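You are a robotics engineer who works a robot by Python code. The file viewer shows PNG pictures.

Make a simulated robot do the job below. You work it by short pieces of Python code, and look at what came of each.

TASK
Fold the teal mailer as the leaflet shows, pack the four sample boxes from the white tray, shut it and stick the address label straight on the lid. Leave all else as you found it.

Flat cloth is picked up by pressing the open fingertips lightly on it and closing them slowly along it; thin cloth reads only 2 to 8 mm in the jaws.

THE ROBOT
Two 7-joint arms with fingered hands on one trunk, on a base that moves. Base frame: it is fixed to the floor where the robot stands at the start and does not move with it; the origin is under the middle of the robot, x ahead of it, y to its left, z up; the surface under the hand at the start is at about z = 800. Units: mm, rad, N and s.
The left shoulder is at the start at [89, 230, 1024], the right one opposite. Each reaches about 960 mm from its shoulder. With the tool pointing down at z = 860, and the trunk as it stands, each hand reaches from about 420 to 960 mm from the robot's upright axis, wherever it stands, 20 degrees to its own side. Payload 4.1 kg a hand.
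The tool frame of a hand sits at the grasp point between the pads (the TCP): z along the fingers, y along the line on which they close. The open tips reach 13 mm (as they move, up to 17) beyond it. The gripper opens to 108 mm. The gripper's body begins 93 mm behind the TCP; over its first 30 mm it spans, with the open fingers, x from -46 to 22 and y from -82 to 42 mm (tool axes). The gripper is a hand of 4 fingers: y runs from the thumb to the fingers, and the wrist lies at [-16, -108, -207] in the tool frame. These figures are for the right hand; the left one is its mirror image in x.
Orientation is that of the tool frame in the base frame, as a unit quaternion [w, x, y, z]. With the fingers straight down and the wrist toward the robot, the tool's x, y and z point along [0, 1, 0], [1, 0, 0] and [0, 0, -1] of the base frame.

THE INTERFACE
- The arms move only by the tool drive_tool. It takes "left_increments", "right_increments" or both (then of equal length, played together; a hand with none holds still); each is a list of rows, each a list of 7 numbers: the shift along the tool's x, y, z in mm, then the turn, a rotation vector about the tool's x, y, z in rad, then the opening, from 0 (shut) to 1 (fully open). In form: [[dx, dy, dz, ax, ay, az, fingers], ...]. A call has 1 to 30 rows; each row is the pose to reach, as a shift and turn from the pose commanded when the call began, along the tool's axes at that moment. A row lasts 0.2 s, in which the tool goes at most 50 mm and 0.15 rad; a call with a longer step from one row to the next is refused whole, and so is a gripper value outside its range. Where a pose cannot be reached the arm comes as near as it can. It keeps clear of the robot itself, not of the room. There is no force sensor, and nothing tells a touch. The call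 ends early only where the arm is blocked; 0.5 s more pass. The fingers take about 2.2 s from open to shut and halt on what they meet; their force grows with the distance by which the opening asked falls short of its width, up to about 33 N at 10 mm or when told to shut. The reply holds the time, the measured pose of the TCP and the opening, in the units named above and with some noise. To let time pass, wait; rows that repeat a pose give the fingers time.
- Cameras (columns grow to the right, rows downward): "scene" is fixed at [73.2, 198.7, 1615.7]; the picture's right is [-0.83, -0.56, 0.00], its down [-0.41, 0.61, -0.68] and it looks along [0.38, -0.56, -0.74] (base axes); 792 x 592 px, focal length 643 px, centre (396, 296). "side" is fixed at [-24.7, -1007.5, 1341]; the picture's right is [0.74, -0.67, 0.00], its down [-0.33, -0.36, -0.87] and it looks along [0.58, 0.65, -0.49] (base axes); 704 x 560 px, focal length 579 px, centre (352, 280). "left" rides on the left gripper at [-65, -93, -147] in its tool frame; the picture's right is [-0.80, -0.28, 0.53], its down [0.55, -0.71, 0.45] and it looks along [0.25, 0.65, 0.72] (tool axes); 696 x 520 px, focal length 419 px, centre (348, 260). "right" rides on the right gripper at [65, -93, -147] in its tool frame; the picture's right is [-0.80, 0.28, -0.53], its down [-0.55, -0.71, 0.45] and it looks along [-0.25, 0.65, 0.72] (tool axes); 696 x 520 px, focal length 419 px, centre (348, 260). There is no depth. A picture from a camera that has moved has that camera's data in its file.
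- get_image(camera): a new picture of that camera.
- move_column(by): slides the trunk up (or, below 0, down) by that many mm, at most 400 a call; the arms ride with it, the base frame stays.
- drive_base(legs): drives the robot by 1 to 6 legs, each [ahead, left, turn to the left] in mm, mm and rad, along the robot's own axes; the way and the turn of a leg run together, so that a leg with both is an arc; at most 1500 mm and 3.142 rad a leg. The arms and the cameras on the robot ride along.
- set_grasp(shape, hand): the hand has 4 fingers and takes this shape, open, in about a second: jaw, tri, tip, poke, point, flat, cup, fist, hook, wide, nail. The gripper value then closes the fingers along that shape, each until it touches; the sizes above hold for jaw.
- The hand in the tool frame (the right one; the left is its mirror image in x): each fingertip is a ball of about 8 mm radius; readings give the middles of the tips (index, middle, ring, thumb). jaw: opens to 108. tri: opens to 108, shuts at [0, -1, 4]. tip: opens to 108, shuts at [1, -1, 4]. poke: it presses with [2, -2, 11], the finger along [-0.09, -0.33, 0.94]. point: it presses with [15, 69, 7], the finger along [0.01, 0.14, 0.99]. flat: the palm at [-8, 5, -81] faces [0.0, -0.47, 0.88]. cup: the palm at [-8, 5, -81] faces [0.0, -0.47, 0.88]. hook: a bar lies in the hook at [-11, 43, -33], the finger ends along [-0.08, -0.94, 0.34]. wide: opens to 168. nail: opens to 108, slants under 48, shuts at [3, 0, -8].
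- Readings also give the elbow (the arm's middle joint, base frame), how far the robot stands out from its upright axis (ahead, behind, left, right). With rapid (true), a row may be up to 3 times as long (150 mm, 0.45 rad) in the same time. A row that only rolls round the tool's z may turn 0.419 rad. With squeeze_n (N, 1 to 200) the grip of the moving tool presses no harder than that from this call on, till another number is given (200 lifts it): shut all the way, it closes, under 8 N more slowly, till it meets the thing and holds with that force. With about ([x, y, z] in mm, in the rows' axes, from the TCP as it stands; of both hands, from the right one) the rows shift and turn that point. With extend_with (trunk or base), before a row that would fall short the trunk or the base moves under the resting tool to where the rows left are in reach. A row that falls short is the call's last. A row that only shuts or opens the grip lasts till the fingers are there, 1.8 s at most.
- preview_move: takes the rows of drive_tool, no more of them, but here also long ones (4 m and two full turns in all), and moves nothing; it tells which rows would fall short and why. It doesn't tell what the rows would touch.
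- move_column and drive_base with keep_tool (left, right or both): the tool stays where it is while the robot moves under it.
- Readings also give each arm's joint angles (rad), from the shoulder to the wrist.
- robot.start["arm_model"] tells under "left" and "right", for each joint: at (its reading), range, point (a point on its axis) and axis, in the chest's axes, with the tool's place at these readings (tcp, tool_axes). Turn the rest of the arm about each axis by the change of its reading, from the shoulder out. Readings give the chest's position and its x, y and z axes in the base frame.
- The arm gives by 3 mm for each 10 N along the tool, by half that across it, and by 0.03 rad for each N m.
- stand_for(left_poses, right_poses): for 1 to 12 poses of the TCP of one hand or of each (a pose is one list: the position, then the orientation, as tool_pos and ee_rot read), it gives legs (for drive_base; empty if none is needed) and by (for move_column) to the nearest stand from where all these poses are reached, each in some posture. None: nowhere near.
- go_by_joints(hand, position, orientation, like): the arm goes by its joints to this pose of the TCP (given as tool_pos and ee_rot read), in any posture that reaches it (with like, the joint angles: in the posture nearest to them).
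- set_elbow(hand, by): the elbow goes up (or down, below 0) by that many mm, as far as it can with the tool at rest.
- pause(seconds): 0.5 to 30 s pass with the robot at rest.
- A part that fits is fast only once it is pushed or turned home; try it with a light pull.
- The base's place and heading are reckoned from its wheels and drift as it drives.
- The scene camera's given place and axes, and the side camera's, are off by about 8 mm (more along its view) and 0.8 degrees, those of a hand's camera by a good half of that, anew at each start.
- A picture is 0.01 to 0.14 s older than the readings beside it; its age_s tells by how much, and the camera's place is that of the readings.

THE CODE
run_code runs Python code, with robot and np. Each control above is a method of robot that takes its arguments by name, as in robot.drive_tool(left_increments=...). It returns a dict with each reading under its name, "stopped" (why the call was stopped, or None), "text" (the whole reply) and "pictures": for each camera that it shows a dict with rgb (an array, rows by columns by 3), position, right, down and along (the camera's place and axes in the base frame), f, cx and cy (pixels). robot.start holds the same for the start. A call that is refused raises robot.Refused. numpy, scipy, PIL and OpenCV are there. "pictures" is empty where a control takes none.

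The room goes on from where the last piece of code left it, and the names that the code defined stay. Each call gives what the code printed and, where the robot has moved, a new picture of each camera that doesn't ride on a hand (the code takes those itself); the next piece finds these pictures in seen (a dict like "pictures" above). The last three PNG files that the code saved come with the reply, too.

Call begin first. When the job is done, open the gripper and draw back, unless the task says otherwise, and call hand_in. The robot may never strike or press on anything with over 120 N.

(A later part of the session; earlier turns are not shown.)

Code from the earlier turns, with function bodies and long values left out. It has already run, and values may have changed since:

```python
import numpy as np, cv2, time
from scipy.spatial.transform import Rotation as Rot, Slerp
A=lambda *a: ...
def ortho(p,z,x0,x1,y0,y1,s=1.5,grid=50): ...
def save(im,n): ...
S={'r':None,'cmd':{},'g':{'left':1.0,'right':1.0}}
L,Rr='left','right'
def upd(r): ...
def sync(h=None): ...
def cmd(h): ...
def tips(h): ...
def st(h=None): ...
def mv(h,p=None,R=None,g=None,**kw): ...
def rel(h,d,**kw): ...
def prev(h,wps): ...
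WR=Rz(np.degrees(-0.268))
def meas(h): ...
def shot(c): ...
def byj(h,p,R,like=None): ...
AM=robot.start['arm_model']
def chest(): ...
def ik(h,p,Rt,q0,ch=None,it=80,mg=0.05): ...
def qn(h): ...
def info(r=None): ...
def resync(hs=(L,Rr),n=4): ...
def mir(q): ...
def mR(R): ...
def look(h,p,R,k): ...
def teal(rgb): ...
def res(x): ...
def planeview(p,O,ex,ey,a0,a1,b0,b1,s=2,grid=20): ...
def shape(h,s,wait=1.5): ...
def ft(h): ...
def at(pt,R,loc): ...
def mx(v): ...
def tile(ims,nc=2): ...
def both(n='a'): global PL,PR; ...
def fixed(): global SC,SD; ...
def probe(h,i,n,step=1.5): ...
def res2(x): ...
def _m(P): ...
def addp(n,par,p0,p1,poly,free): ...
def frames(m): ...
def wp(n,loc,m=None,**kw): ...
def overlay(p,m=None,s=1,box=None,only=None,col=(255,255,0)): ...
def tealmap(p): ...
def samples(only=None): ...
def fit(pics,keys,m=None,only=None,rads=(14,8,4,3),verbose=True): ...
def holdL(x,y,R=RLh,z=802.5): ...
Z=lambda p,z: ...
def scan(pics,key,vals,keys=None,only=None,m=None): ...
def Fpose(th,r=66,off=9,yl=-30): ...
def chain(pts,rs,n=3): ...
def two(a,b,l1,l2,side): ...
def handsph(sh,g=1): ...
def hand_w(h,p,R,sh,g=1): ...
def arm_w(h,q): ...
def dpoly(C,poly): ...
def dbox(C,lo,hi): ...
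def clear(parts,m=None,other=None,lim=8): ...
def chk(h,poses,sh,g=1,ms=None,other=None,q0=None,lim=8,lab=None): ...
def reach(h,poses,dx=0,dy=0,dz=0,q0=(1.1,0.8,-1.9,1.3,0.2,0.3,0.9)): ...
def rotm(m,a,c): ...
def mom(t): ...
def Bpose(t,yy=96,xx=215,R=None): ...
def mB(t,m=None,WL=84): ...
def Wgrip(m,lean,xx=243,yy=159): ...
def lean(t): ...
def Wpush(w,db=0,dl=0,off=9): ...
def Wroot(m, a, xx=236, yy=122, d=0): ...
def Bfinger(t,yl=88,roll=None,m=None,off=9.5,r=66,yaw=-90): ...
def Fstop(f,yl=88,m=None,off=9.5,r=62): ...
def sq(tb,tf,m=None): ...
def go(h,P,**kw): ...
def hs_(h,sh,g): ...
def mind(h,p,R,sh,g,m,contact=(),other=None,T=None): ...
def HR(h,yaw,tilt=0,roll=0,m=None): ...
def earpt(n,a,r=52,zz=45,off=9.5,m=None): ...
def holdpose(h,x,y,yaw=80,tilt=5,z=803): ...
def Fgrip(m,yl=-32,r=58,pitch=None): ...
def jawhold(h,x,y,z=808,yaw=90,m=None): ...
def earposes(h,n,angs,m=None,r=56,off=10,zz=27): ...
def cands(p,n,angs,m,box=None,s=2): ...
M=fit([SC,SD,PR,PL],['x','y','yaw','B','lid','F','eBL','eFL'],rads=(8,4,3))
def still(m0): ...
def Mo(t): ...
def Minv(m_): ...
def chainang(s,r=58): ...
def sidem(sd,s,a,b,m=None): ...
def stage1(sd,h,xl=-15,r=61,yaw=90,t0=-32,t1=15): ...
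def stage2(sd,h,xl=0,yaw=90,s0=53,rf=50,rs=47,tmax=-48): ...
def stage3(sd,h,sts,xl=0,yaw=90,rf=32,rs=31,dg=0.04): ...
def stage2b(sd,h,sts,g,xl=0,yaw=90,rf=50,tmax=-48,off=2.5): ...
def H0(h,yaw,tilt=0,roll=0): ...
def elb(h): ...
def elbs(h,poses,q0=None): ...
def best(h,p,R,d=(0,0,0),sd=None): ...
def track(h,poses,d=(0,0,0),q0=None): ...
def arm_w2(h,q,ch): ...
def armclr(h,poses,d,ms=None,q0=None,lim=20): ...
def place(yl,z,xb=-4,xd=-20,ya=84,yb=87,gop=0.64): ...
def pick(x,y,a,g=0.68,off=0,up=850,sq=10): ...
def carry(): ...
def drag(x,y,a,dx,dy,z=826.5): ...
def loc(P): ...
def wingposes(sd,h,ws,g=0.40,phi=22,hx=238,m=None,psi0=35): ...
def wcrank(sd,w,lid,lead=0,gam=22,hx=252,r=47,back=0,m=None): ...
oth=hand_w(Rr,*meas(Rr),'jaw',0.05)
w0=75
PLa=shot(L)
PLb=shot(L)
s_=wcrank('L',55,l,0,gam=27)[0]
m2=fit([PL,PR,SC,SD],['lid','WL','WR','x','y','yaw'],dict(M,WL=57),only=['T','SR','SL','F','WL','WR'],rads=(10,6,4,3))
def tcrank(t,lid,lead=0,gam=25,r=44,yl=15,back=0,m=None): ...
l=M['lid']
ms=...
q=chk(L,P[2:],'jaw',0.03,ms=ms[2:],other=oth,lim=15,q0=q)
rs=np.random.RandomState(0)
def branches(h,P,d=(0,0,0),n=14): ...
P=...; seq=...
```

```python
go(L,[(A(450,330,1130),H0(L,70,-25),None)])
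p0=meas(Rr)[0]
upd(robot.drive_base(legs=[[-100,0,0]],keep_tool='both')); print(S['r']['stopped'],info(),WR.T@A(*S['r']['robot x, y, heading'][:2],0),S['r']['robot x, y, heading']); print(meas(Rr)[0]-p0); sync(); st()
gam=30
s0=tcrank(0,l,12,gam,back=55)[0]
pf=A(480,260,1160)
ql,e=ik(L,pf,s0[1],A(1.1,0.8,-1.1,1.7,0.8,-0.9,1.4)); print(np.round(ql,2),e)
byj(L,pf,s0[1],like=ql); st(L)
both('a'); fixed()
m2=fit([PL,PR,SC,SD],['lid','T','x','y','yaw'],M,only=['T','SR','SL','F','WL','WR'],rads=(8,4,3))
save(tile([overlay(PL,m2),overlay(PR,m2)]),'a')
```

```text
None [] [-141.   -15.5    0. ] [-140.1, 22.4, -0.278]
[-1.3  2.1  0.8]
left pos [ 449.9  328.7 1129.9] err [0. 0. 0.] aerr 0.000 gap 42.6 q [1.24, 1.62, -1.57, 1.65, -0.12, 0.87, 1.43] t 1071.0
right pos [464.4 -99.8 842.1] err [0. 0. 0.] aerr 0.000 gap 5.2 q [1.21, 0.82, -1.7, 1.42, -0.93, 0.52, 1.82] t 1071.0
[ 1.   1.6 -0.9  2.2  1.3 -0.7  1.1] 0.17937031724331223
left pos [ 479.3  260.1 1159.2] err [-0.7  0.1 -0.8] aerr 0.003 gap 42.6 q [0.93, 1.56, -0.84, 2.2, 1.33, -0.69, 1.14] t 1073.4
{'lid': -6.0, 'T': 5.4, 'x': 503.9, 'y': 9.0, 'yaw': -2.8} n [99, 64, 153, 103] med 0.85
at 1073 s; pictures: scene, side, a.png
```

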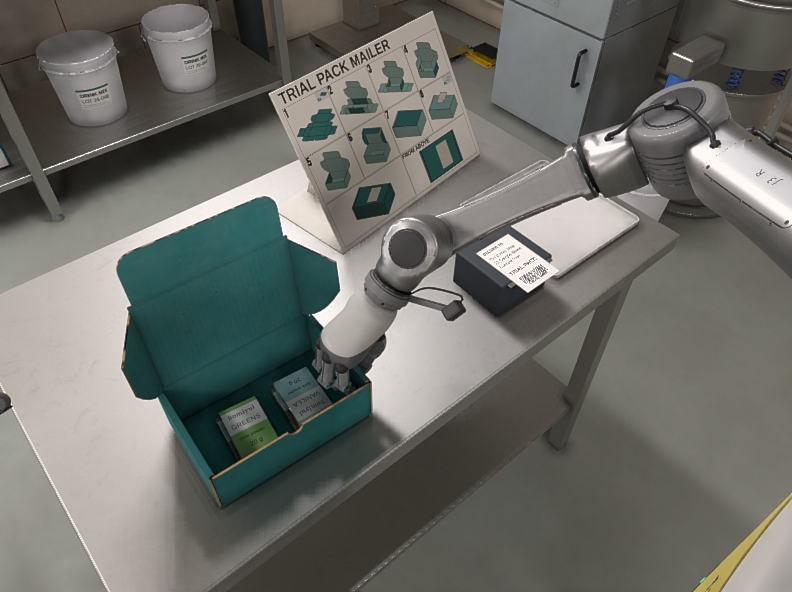

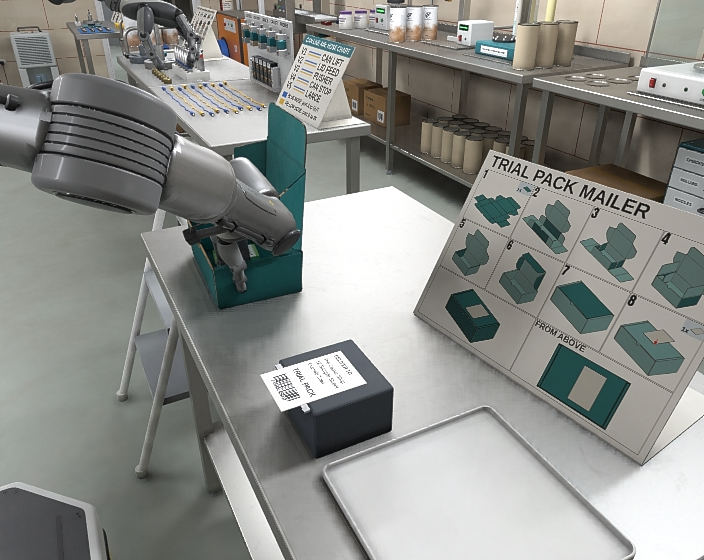

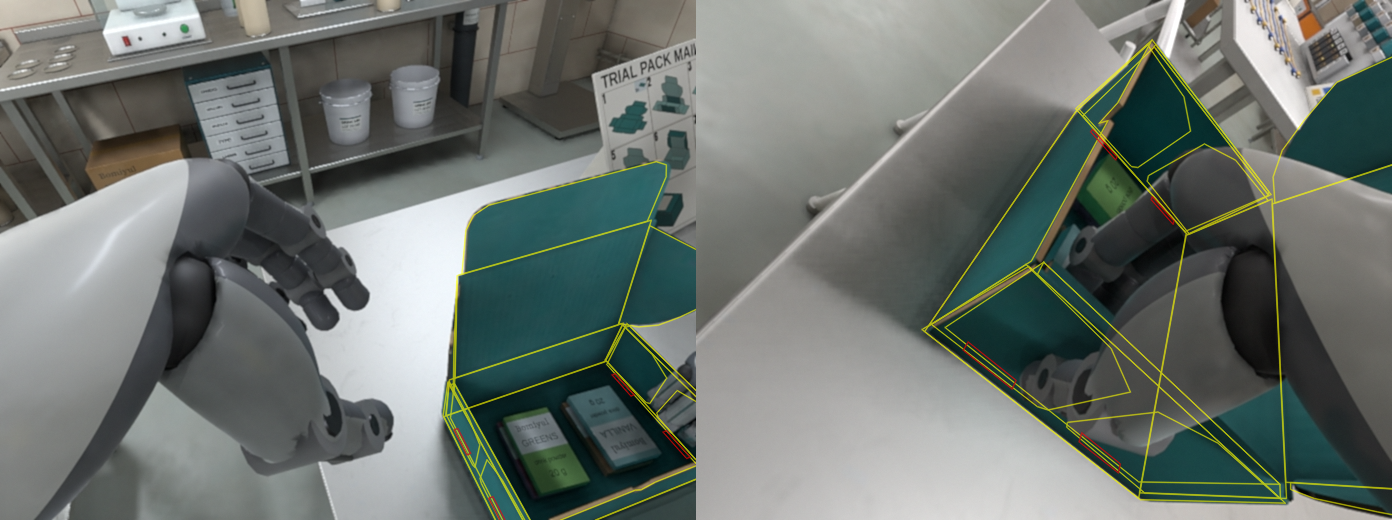

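```python
m2=fit([PL,PR,SC,SD],['lid','x','y','yaw'],M,only=['T','SR','SL','F','WL','WR'],rads=(5,4,3))
M.update({k:m2[k] for k in ['x','y','yaw','lid']}); l=M['lid']
oth=hand_w(Rr,*meas(Rr),'jaw',0.05);oth.update(arm_w(Rr,qn(Rr)))
stt=[(0,l,12),(5,2,24),(16,-1,20),(30,-5,10),(50,-10,0),(70,-14,-8),(88,-17,-14),(103,-19,-18)]
seq=[tcrank(0,l,12,gam,back=60),tcrank(0,l,12,gam)]+[tcrank(t,l_,ld,gam) for t,l_,ld in stt]
P=[s_[0] for s_ in seq];ms=[s_[1] for s_ in seq]
q=chk(L,P[:2],'jaw',0.4,ms=ms[:2],other=oth,lim=20);q=chk(L,P[2:],'jaw',0.03,ms=ms[2:],other=oth,lim=25,q0=q)
print(prev(L,P)[:100])
go(L,[(P[0][0]+A(0,40,25),P[0][1],None)]+P[:2],v=20); st(L); PLa=shot(L)
mv(L,g=0,squeeze_n=14); upd(robot.pause(seconds=0.8)); print(ft(L))
both('a'); save(tile([overlay(PLa,M),overlay(PL,M)]),'a')
```

```text
{'lid': -3.3, 'x': 507.2, 'y': 10.0, 'yaw': -3.0} n [84, 50, 154, 103] med 0.98
0 ik0 mg0.70 r/T:20
1 ik0 mg0.76 t/T:17 palm/T:19
0 ik0 mg0.76 t/T:-2 i/T:1 m/T:3 r/T:4 palm/T:19
1 ik0 mg0.62 t/T:-3 i/T:-1 m/T:2 r/T:5 palm/T:18
2 ik0 mg0.64 t/T:-3 i/T:0 m/T:4 r/T:5 palm/T:18
3 ik0 mg0.66 t/T:-2 i/T:1 m/T:3 r/T:4 palm/T:19
4 ik0 mg0.70 t/T:-2 i/T:2 m/T:2 r/T:2 palm/T:22
5 ik0 mg0.78 t/T:-2 r/T:1 m/T:1 i/T:3 r/lid:24 palm/T:24
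6 ik0 mg0.84 t/T:-2 r/T:-1 m/T:0 i/T:3 r/lid:22
7 ik0 mg0.49 t/T:-3 r/T:-2 m/T:-0 i/T:3 fore/SL:19 fore/F:19 fore/IL:21 fore/NL:21 r/lid:22 fore/eFL:22
every row is in reach
left fingertips at the last pose, as now bent (base frame): [[591.0, -151.0, 1
left pos [ 610.1   21.5 1071.7] err [-0.4  0.4  0.1] aerr 0.005 gap 42.6 q [1.12, 0.79, -1.06, 1.78, 0.8, -0.91, 1.43] t 1078.0
[[ -8.4   4.4   4.6]
 [  9.7   2.6   2.5]
 [ 27.5   0.3  -0.3]
 [ -0.3 -10.7   3.2]]
at 1081 s; pictures: scene, side, a.png
```

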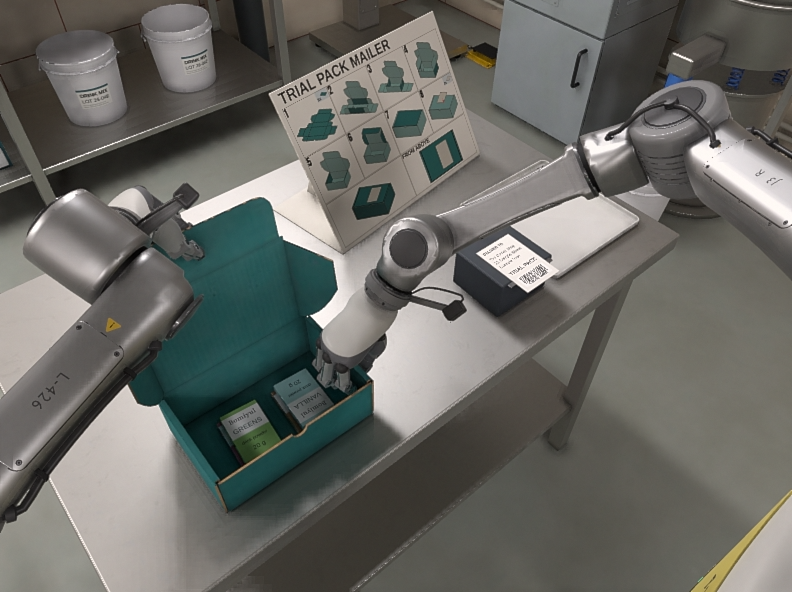

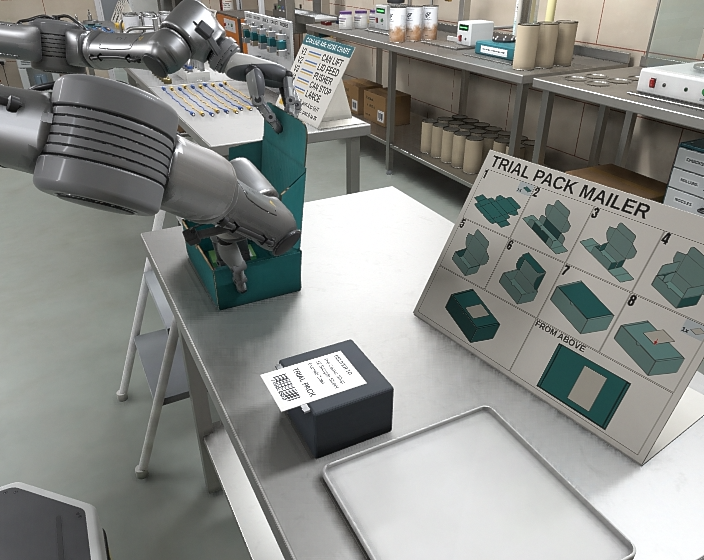

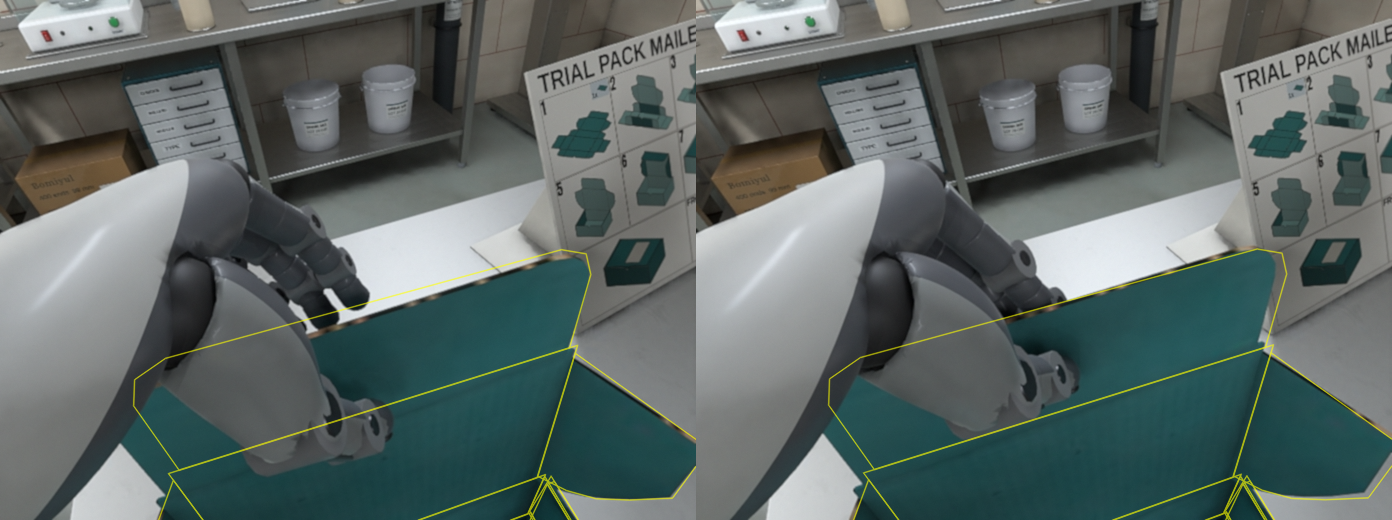

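```python
go(L,P[3:7],v=8,w=0.06,tol=8); st(); print(ft(L))
both('a'); fixed()
m2=fit([PL,PR,SC,SD],['lid','T','x','y','yaw'],ms[6],only=['T','SR','SL','F','WL','WR'],rads=(12,8,4,3))
save(tile([overlay(PL,m2),overlay(PR,m2),overlay(SC,m2,2,(70,170,418,430)),overlay(SD,m2,2,(100,70,448,330))]),'a')
```

```text
left pos [ 593.    21.3 1068.1] err [-1.4 -0.7  7.5] aerr 0.005 gap 0.1 q [0.76, 0.69, -0.91, 1.84, -0.1, -0.69, 1.57] t 1084.2
right pos [ 463.9 -101.2  842.2] err [-0.6 -1.4  0.1] aerr 0.003 gap 4.6 q [1.21, 0.82, -1.7, 1.41, -0.93, 0.52, 1.81] t 1084.2
[[-9.6  7.   5.4]
 [10.   4.   3.7]
 [26.1  1.1  1.2]
 [-1.4 -9.   0.9]]
{'lid': -6.6, 'T': 25.9, 'x': 499.8, 'y': 11.0, 'yaw': -0.1} n [40, 38, 101, 107] med 0.89
at 1084 s; pictures: scene, side, a.png
```

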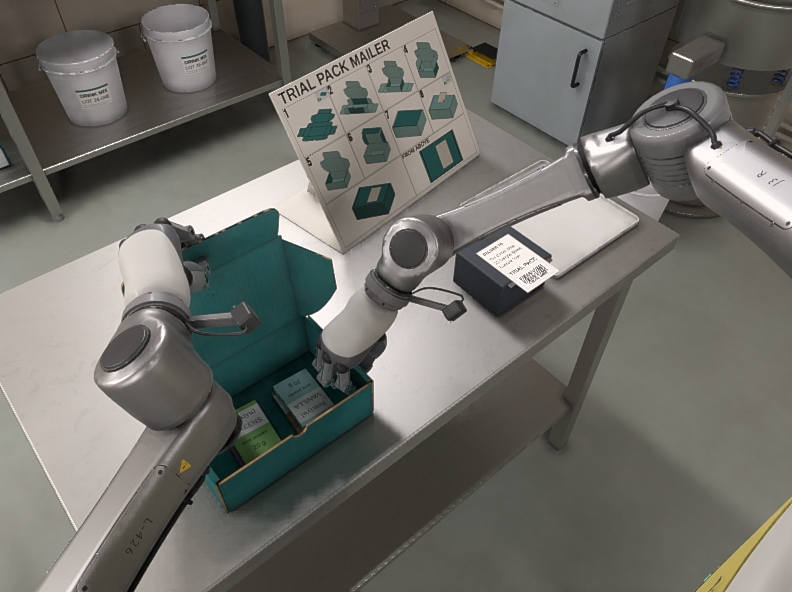

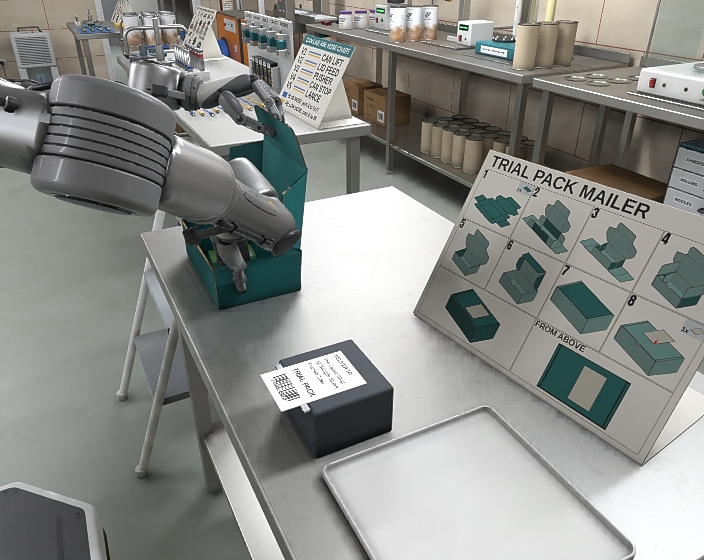

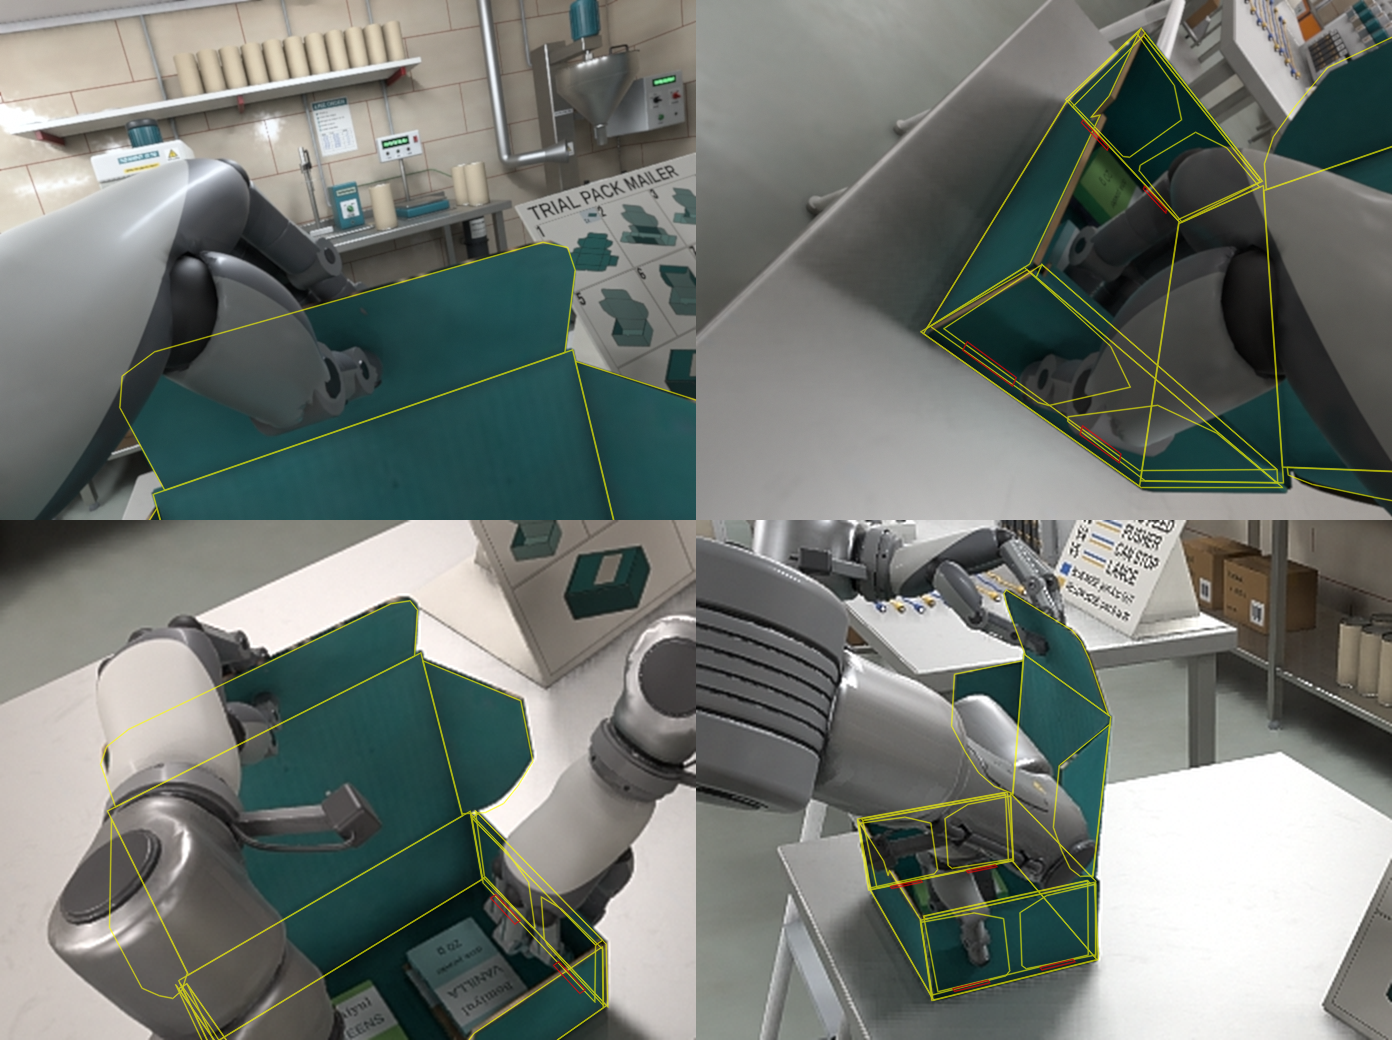

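```python
pa,pb=P[6],P[7]
for f in (0.35,0.7,1.0):
    R=pa[1]@Rot.from_rotvec(Rot.from_matrix(pa[1].T@pb[1]).as_rotvec()*f).as_matrix()
    go(L,[(pa[0]+(pb[0]-pa[0])*f+A(-5,0,0),R,None)],v=5,w=0.05,tol=11); st(L)
print(ft(L))
both('a'); fixed()
m2=fit([PL,PR,SC,SD],['lid','T','x','y','yaw'],dict(m2,T=55,lid=-10),only=['T','SR','SL','F','WL','WR'],rads=(14,8,4,3))
save(tile([overlay(PL,m2),overlay(PR,m2),overlay(SC,m2,2,(70,170,418,430)),overlay(SD,m2,2,(100,70,448,330))]),'a')
```

```text
left pos [ 589.6   22.1 1065.6] err [-0.1  0.2  9. ] aerr 0.012 gap 0.2 q [0.71, 0.66, -0.88, 1.83, -0.2, -0.65, 1.57] t 1085.4
left pos [ 589.6   22.8 1062.4] err [-0.4  0.9  9.7] aerr 0.011 gap 0.1 q [0.67, 0.63, -0.85, 1.81, -0.29, -0.61, 1.57] t 1086.2
left pos [ 589.8   21.8 1057. ] err [-0.5 -0.2  7.7] aerr 0.011 gap 0.1 q [0.63, 0.6, -0.82, 1.78, -0.36, -0.56, 1.57] t 1087.0
[[-10.2   6.4   5.5]
 [  9.6   6.4   4.2]
 [ 27.7   3.6   2. ]
 [ -0.7  -6.5   1.9]]
{'lid': -11.5, 'T': 54.0, 'x': 499.7, 'y': 8.8, 'yaw': 0.4} n [38, 50, 110, 99] med 0.94
at 1087 s; pictures: scene, side, a.png
```

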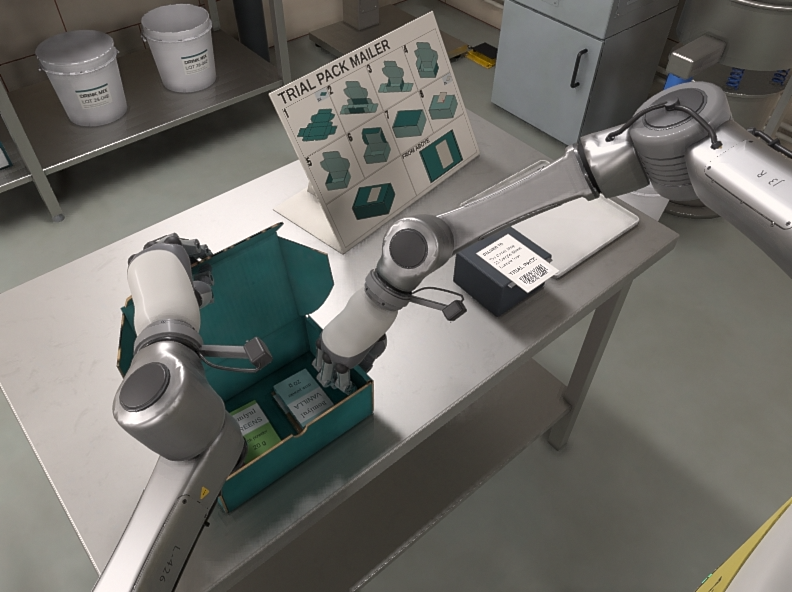

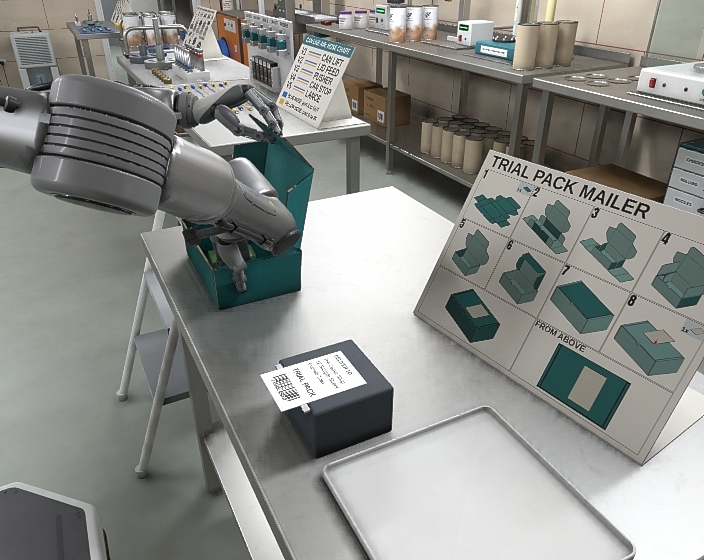

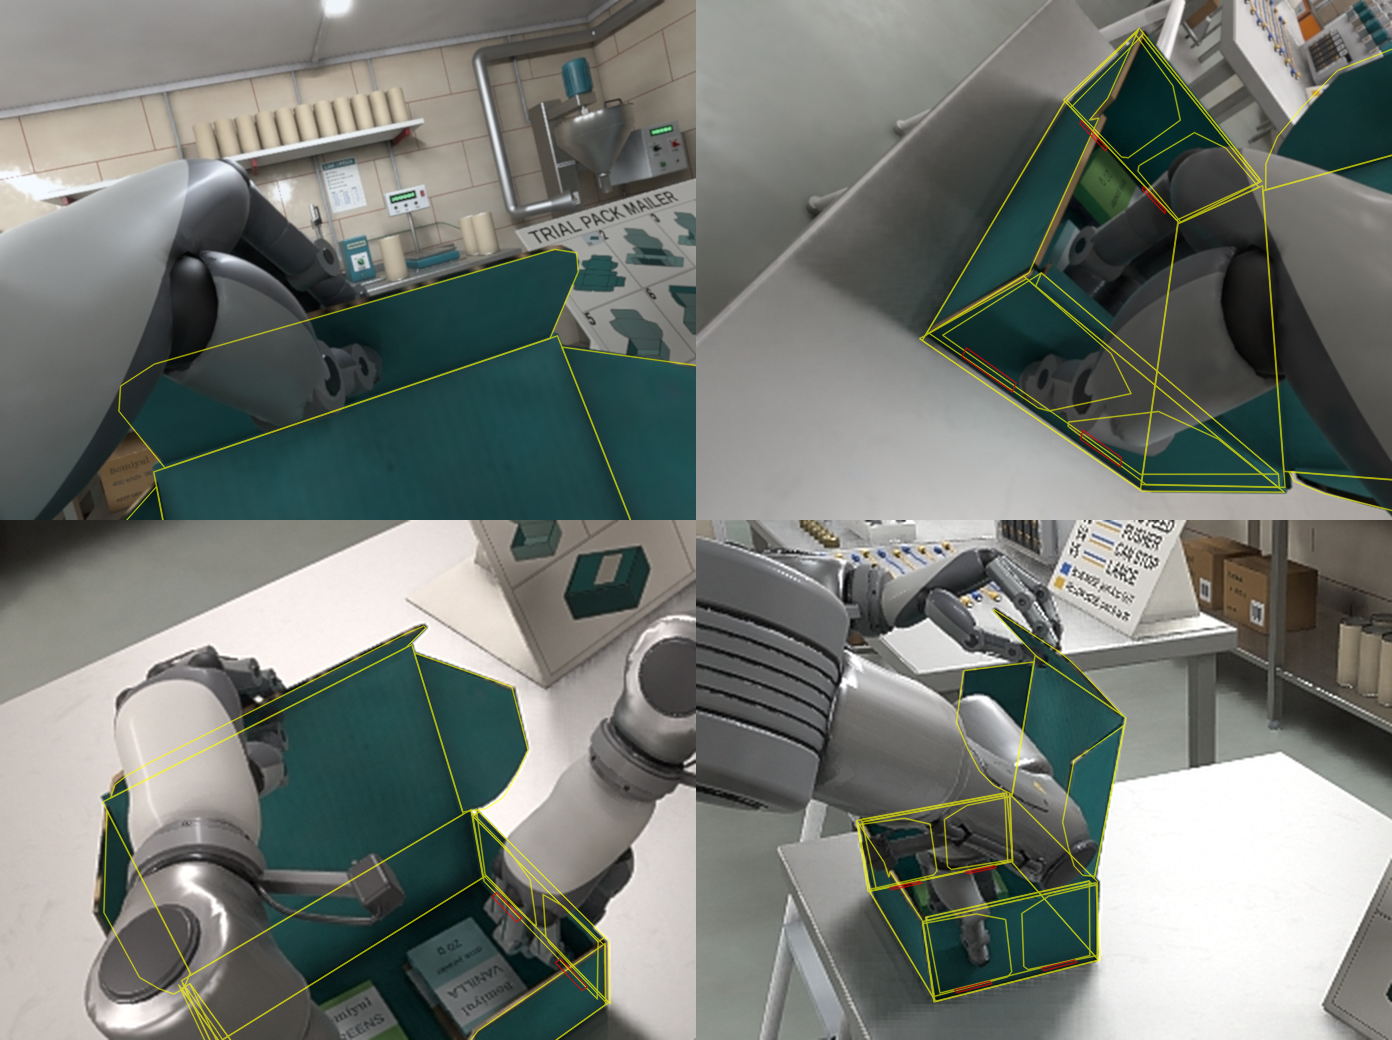

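```python
M.update(x=500.,y=9.5,yaw=0.2)
P3=[(P[8][0]+A(-6,0,0),P[8][1],None),(P[9][0]+A(-7,0,-2),P[9][1],None)]
chk(L,P3,'jaw',0.03,ms=[dict(M,T=80,lid=-16),dict(M,T=100,lid=-19)],other=oth,lim=40)
go(L,P3[:1],v=5,w=0.05,tol=11); st(L)
go(L,P3[1:],v=5,w=0.05,tol=11); st()
both('a'); fixed()
m2=fit([PL,PR,SC,SD],['lid','T','x','y','yaw'],dict(M,T=98,lid=-18),only=['T','SR','SL','F','WL','WR'],rads=(14,8,4,3))
save(tile([overlay(PL,m2),overlay(PR,m2),overlay(SC,m2,2,(70,170,418,430)),overlay(SD,m2,2,(100,70,448,330))]),'a')
```

```text
0 ik0 mg0.83 r/T:-3 m/T:-2 i/T:-2 t/T:2 palm/T:16 r/lid:17 m/lid:24 t/lid:32 i/lid:34
1 ik0 mg0.51 r/T:-5 m/T:-4 i/T:-1 t/T:2 fore/SL:16 fore/F:17 fore/NL:17 fore/IL:17 r/lid:19 palm/T:19 fore/eFL:19 m/lid:25 w6/SL:30 w6/F:31 w6/NL:31 w6/IL:32 t/lid:32 w6/eFL:34 i/lid:35
left pos [ 590.9   22.4 1042.3] err [0.4 0.5 5.6] aerr 0.012 gap 0.1 q [0.49, 0.44, -0.65, 1.66, -0.7, -0.33, 1.6] t 1088.4
left pos [ 590.6   22.2 1028.9] err [-0.6  0.4  5.8] aerr 0.018 gap 0.1 q [0.34, 0.13, -0.31, 1.52, -0.98, 0.06, 1.44] t 1089.7
right pos [ 463.2 -102.8  842. ] err [-1.2 -3.  -0.1] aerr 0.003 gap 4.6 q [1.21, 0.82, -1.7, 1.41, -0.93, 0.52, 1.81] t 1089.7
{'lid': -19.1, 'T': 101.8, 'x': 499.6, 'y': 8.8, 'yaw': -0.1} n [37, 56, 103, 83] med 0.99
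at 1090 s; pictures: scene, side, a.png
```

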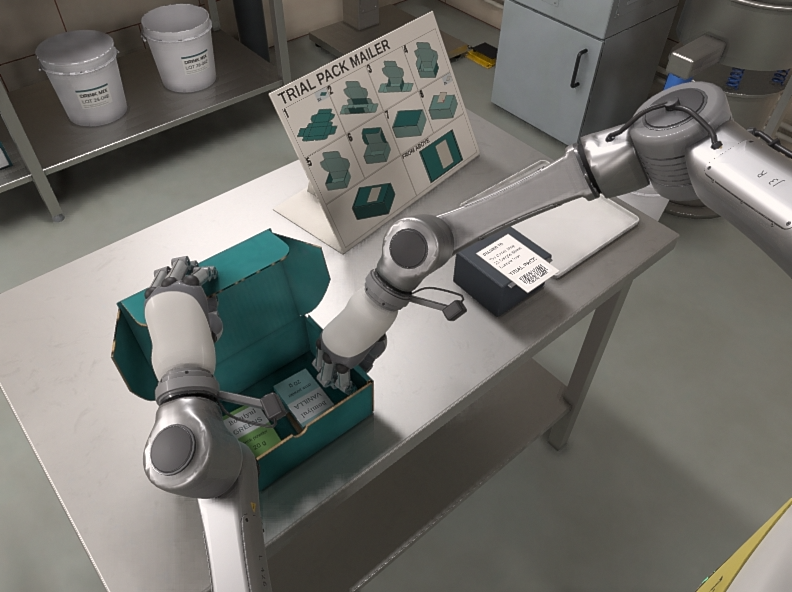

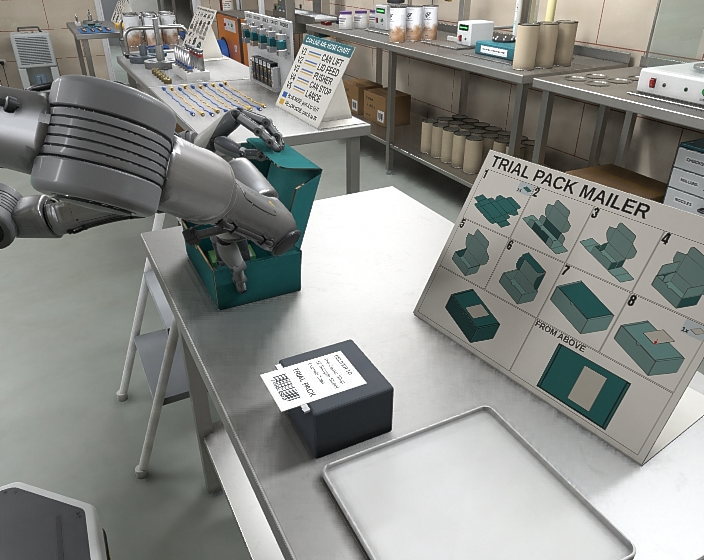

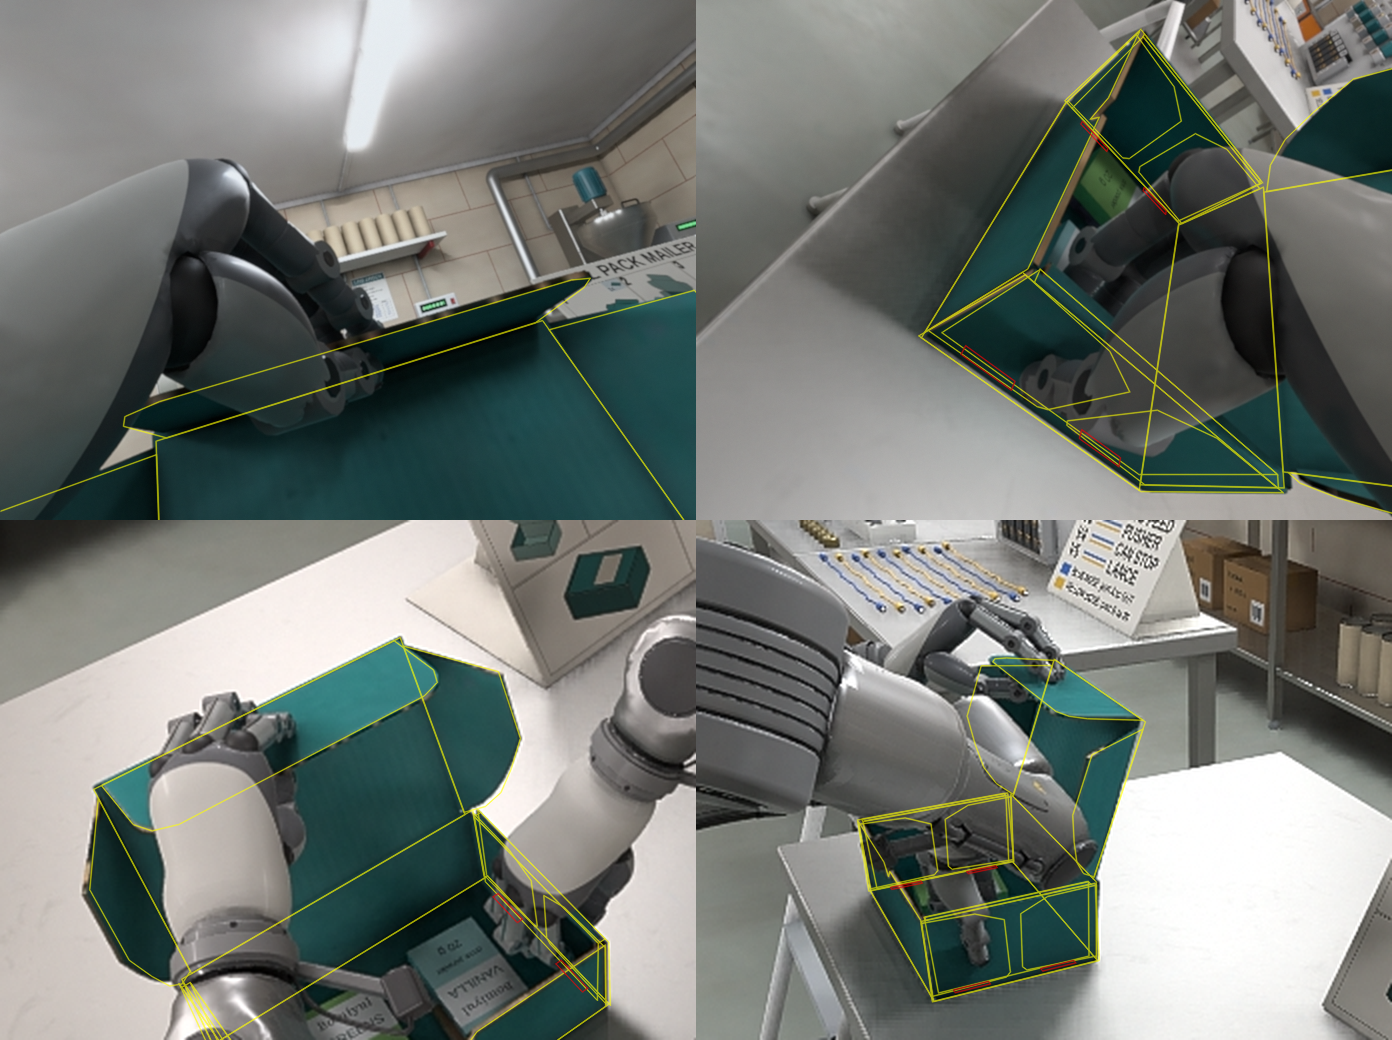

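```python
Pb=[tcrank(t,l_,ld,gam,r=45,yl=12)[0] for t,l_,ld in [(88,-14,-12),(75,-9,-10),(63,-5,-8)]]
go(L,Pb,v=8,w=0.06,tol=9); st(L)
mv(L,g=0.45); upd(robot.pause(seconds=0.8))
go(L,[(cmd(L)[0]-cmd(L)[1][:,2]*70,cmd(L)[1],None)],v=15)
go(L,[(A(480,230,1120),tcrank(20,-4,12,gam)[0][1],None)])
both('a'); fixed()
m2=fit([PL,PR,SC,SD],['lid','T','x','y','yaw','WL','WR'],dict(M,T=62,lid=-5),only=['T','SR','SL','F','WL','WR'],rads=(10,6,4,3))
save(tile([overlay(PL,m2),overlay(PR,m2),overlay(SC,m2,2,(70,170,418,430)),overlay(SD,m2,2,(100,70,448,330))]),'a')
```

```text
left pos [ 563.    23.1 1054.8] err [ 0.1 -0.1  1.3] aerr 0.006 gap 0.7 q [0.55, 0.57, -0.8, 1.86, -0.46, -0.65, 1.56] t 1091.6
{'lid': -5.4, 'T': 62.4, 'x': 499.7, 'y': 10.4, 'yaw': -0.4, 'WL': 58.3, 'WR': 59.3} n [44, 57, 143, 90] med 0.58
at 1098 s; pictures: scene, side, a.png
```

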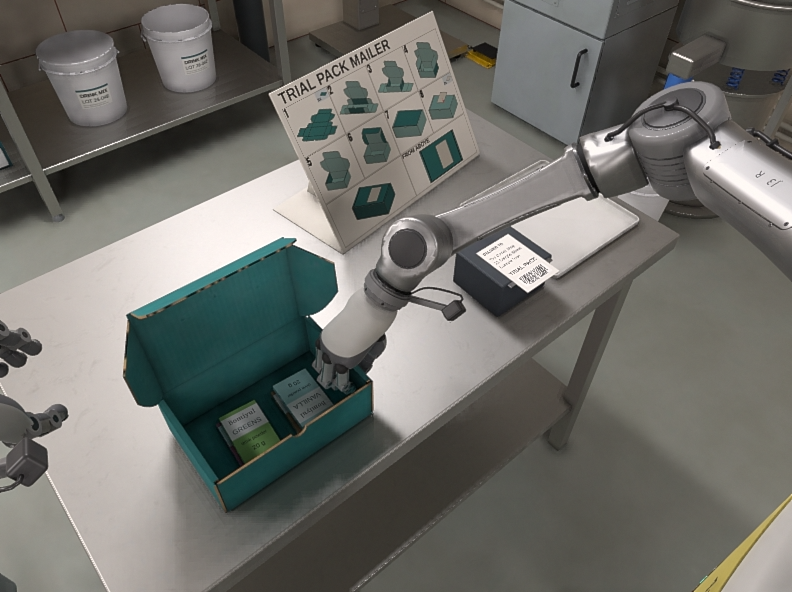

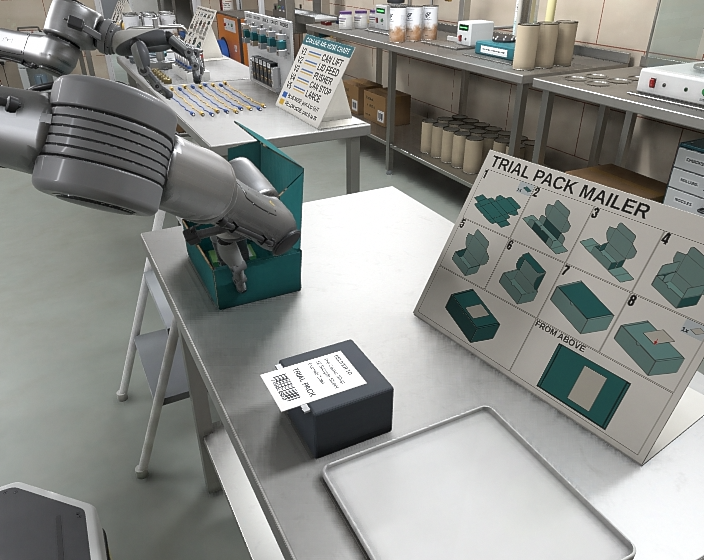

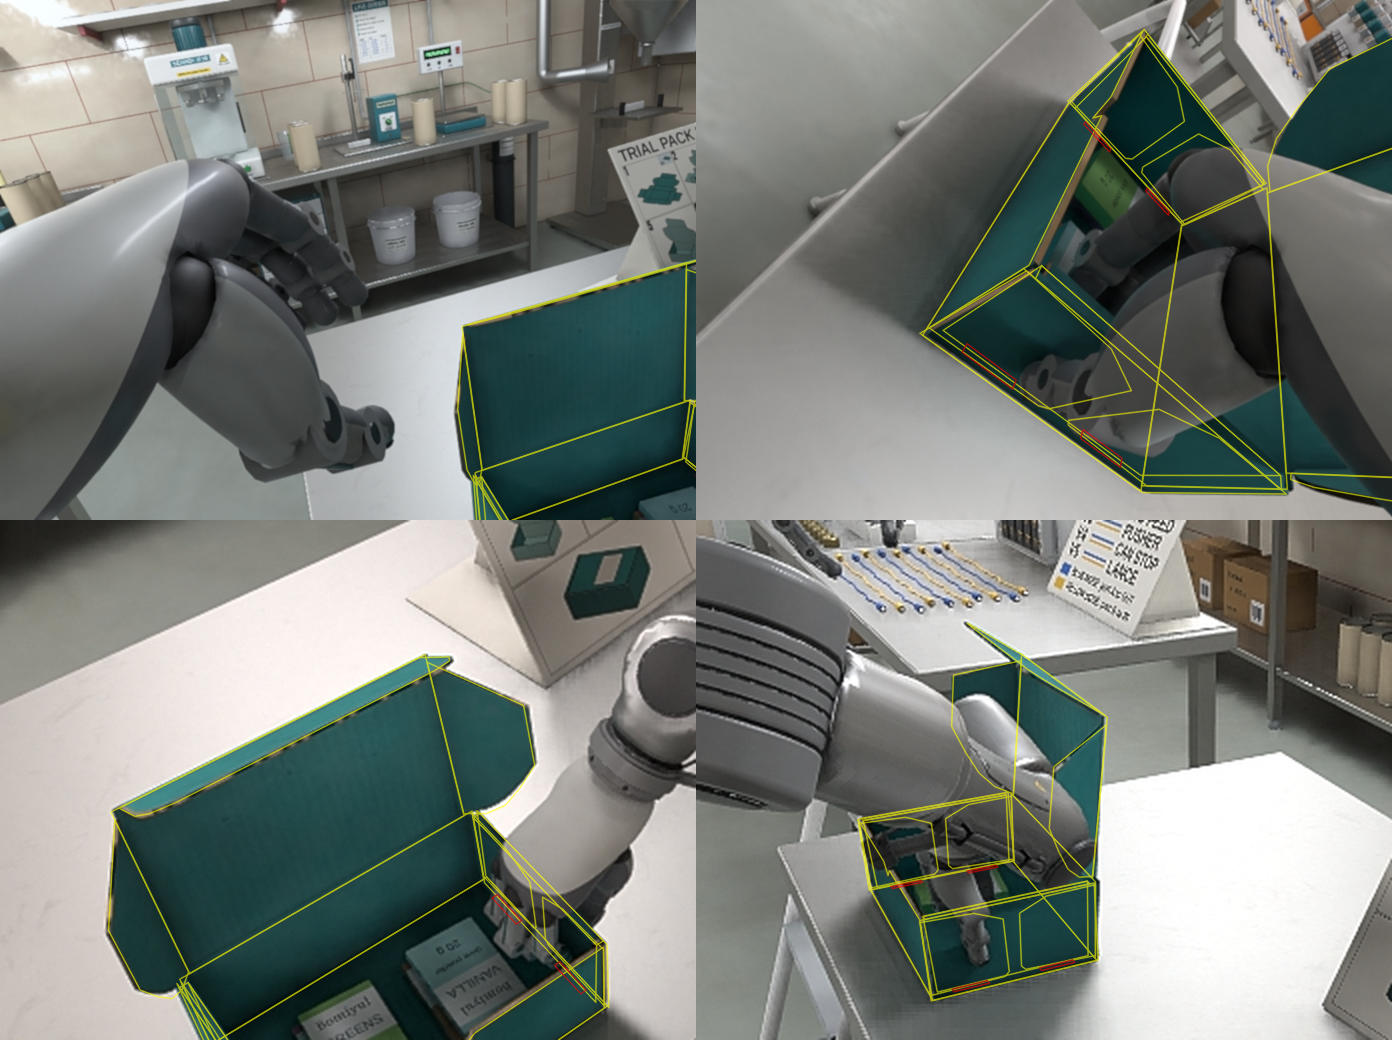

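```python
M.update({k:m2[k] for k in ['x','y','yaw','lid','T','WL','WR']})
rel(Rr,(0,0,0.01)); mv(Rr,g=0.35); upd(robot.pause(seconds=0.7))
go(Rr,[(cmd(Rr)[0]+A(-12,0,100),cmd(Rr)[1],None),(A(480,-230,1030),H0(Rr,85,-25),None)])
pf=A(480,300,1080); Rf=H0(L,85,-30)
ql,e=ik(L,pf,Rf,A(1.0,1.1,-1.6,1.4,0,0.8,1.0)); print(np.round(ql,2),e)
go(L,[(A(470,320,1120),cmd(L)[1],None)]); byj(L,pf,Rf,like=ql)
shape(L,'point',0); shape(Rr,'point',2.0); print(ft(L),ft(Rr)); st()
both('a'); fixed()
m2=fit([PL,PR,SC,SD],['lid','T','x','y','yaw','WL','WR'],M,only=['T','SR','SL','F','WL','WR'],rads=(6,4,3))
M.update({k:m2[k] for k in ['x','y','yaw','lid','T','WL','WR']})
def wpush(h,w,lid,tilt=-30,hx=262,r=40,off=9.3,yaw=90):
    sd='L' if h==L else 'R';sg=1 if h==L else -1;mm=dict(M,WL=w,WR=w,lid=lid)
    R=HR(h,yaw,tilt);pt=wp('W'+sd,(hx,sg*(110+r),-off),mm)
    return (at(pt,R,ft(h)[0]),R,None),mm
l=M['lid']
stw=[(59,l,40),(59,l,9.3),(68,l+3,9.3),(78,l+4,9.3),(88,l+4,9.3),(97,l+4,9.3)]+[(97,d,9.3) for d in (8,16,24,32,40,48,55,61)]
for h in (L,Rr):
    seq=[wpush(h,w,d,off=o) for w,d,o in stw]
    q=chk(h,[s_[0] for s_ in seq],'point',1,ms=[s_[1] for s_ in seq],lim=22,lab=stw)
save(tile([overlay(PL,M),overlay(PR,M)]),'a'); save(tile([ortho(SC,826,400,600,-130,150,2.5,grid=20),ortho(PR,826,400,600,-130,150,2.5,grid=20)]),'b')
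```

```text
[ 1.2  1.4 -1.6  1.4 -0.   1.1  1.2] 0.017556490531603103
[[-15.3  67.9  -0.4]
 [ 10.9  -7.3 -61.2]
 [ 27.5  -9.9 -67.6]
 [-10.9  33.7 -29.5]] [[ 14.8  67.7  -0.1]
 [-10.5  -8.  -60.5]
 [-27.7 -10.9 -68. ]
 [ 10.9  33.9 -28.7]]
left pos [ 480.4  300.5 1080. ] err [0.4 0.5 0. ] aerr 0.005 gap 0.3 q [1.07, 1.35, -1.39, 1.34, -0.17, 1.18, 1.31] t 1113.0
right pos [ 480.1 -232.4 1030.4] err [ 0.1 -2.4  0.4] aerr 0.003 gap 0.1 q [1.03, 1.2, -1.31, 1.45, -0.39, 0.94, 1.47] t 1113.0
{'lid': -6.1, 'T': 63.7, 'x': 498.8, 'y': 11.5, 'yaw': -0.7, 'WL': 60.8, 'WR': 56.6} n [66, 78, 141, 68] med 0.93
(59, -6.097487084768478, 40) ik0 mg0.25 
(59, -6.097487084768478, 9.3) ik0 mg0.55 i/WL:1
(68, -3.0974870847684777, 9.3) ik0 mg0.67 i/WL:0
(78, -2.0974870847684777, 9.3) ik0 mg0.71 i/WL:0
(88, -2.0974870847684777, 9.3) ik0 mg0.74 i/WL:0
(97, -2.0974870847684777, 9.3) ik0 mg0.76 i/WL:0
(97, 8, 9.3) ik0 mg0.82 i/WL:0
(97, 16, 9.3) ik0 mg0.86 i/WL:0
(97, 24, 9.3) ik0 mg0.89 i/WL:0
(97, 32, 9.3) ik0 mg0.92 i/WL:0
(97, 40, 9.3) ik0 mg0.94 i/WL:0
(97, 48, 9.3) ik0 mg0.95 i/WL:0 i/lid:21
(97, 55, 9.3) ik0 mg0.95 i/WL:0 i/lid:20
(97, 61, 9.3) ik0 mg0.95 i/WL:0 i/NL:12 i/IL:12 i/SL:13 i/eFL:18 i/lid:19
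(59, -6.097487084768478, 40) ik0 mg0.45 
(59, -6.097487084768478, 9.3) ik0 mg0.69 i/WR:0
(68, -3.0974870847684777, 9.3) ik0 mg0.77 i/WR:0
(78, -2.0974870847684777, 9.3) ik0 mg0.82 i/WR:0
(88, -2.0974870847684777, 9.3) ik0 mg0.85 i/WR:0
(97, -2.0974870847684777, 9.3) ik0 mg0.86 i/WR:0
(97, 8, 9.3) ik0 mg0.92 i/WR:0
(97, 16, 9.3) ik0 mg0.96 i/WR:0
(97, 24, 9.3) ik0 mg0.99 i/WR:0
(97, 32, 9.3) ik0 mg1.01 i/WR:0
(97, 40, 9.3) ik0 mg1.03 i/WR:0
(97, 48, 9.3) ik0 mg1.04 i/WR:0 i/lid:21
(97, 55, 9.3) ik0 mg1.05 i/WR:0 fore/disp:19 i/lid:20
(97, 61, 9.3) ik0 mg1.05 i/WR:0 fore/disp:8 i/NR:12 i/IR:12 i/SR:13 i/eFR:18 i/lid:19 w6/disp:22
at 1113 s; pictures: scene, side, a.png, b.png
```

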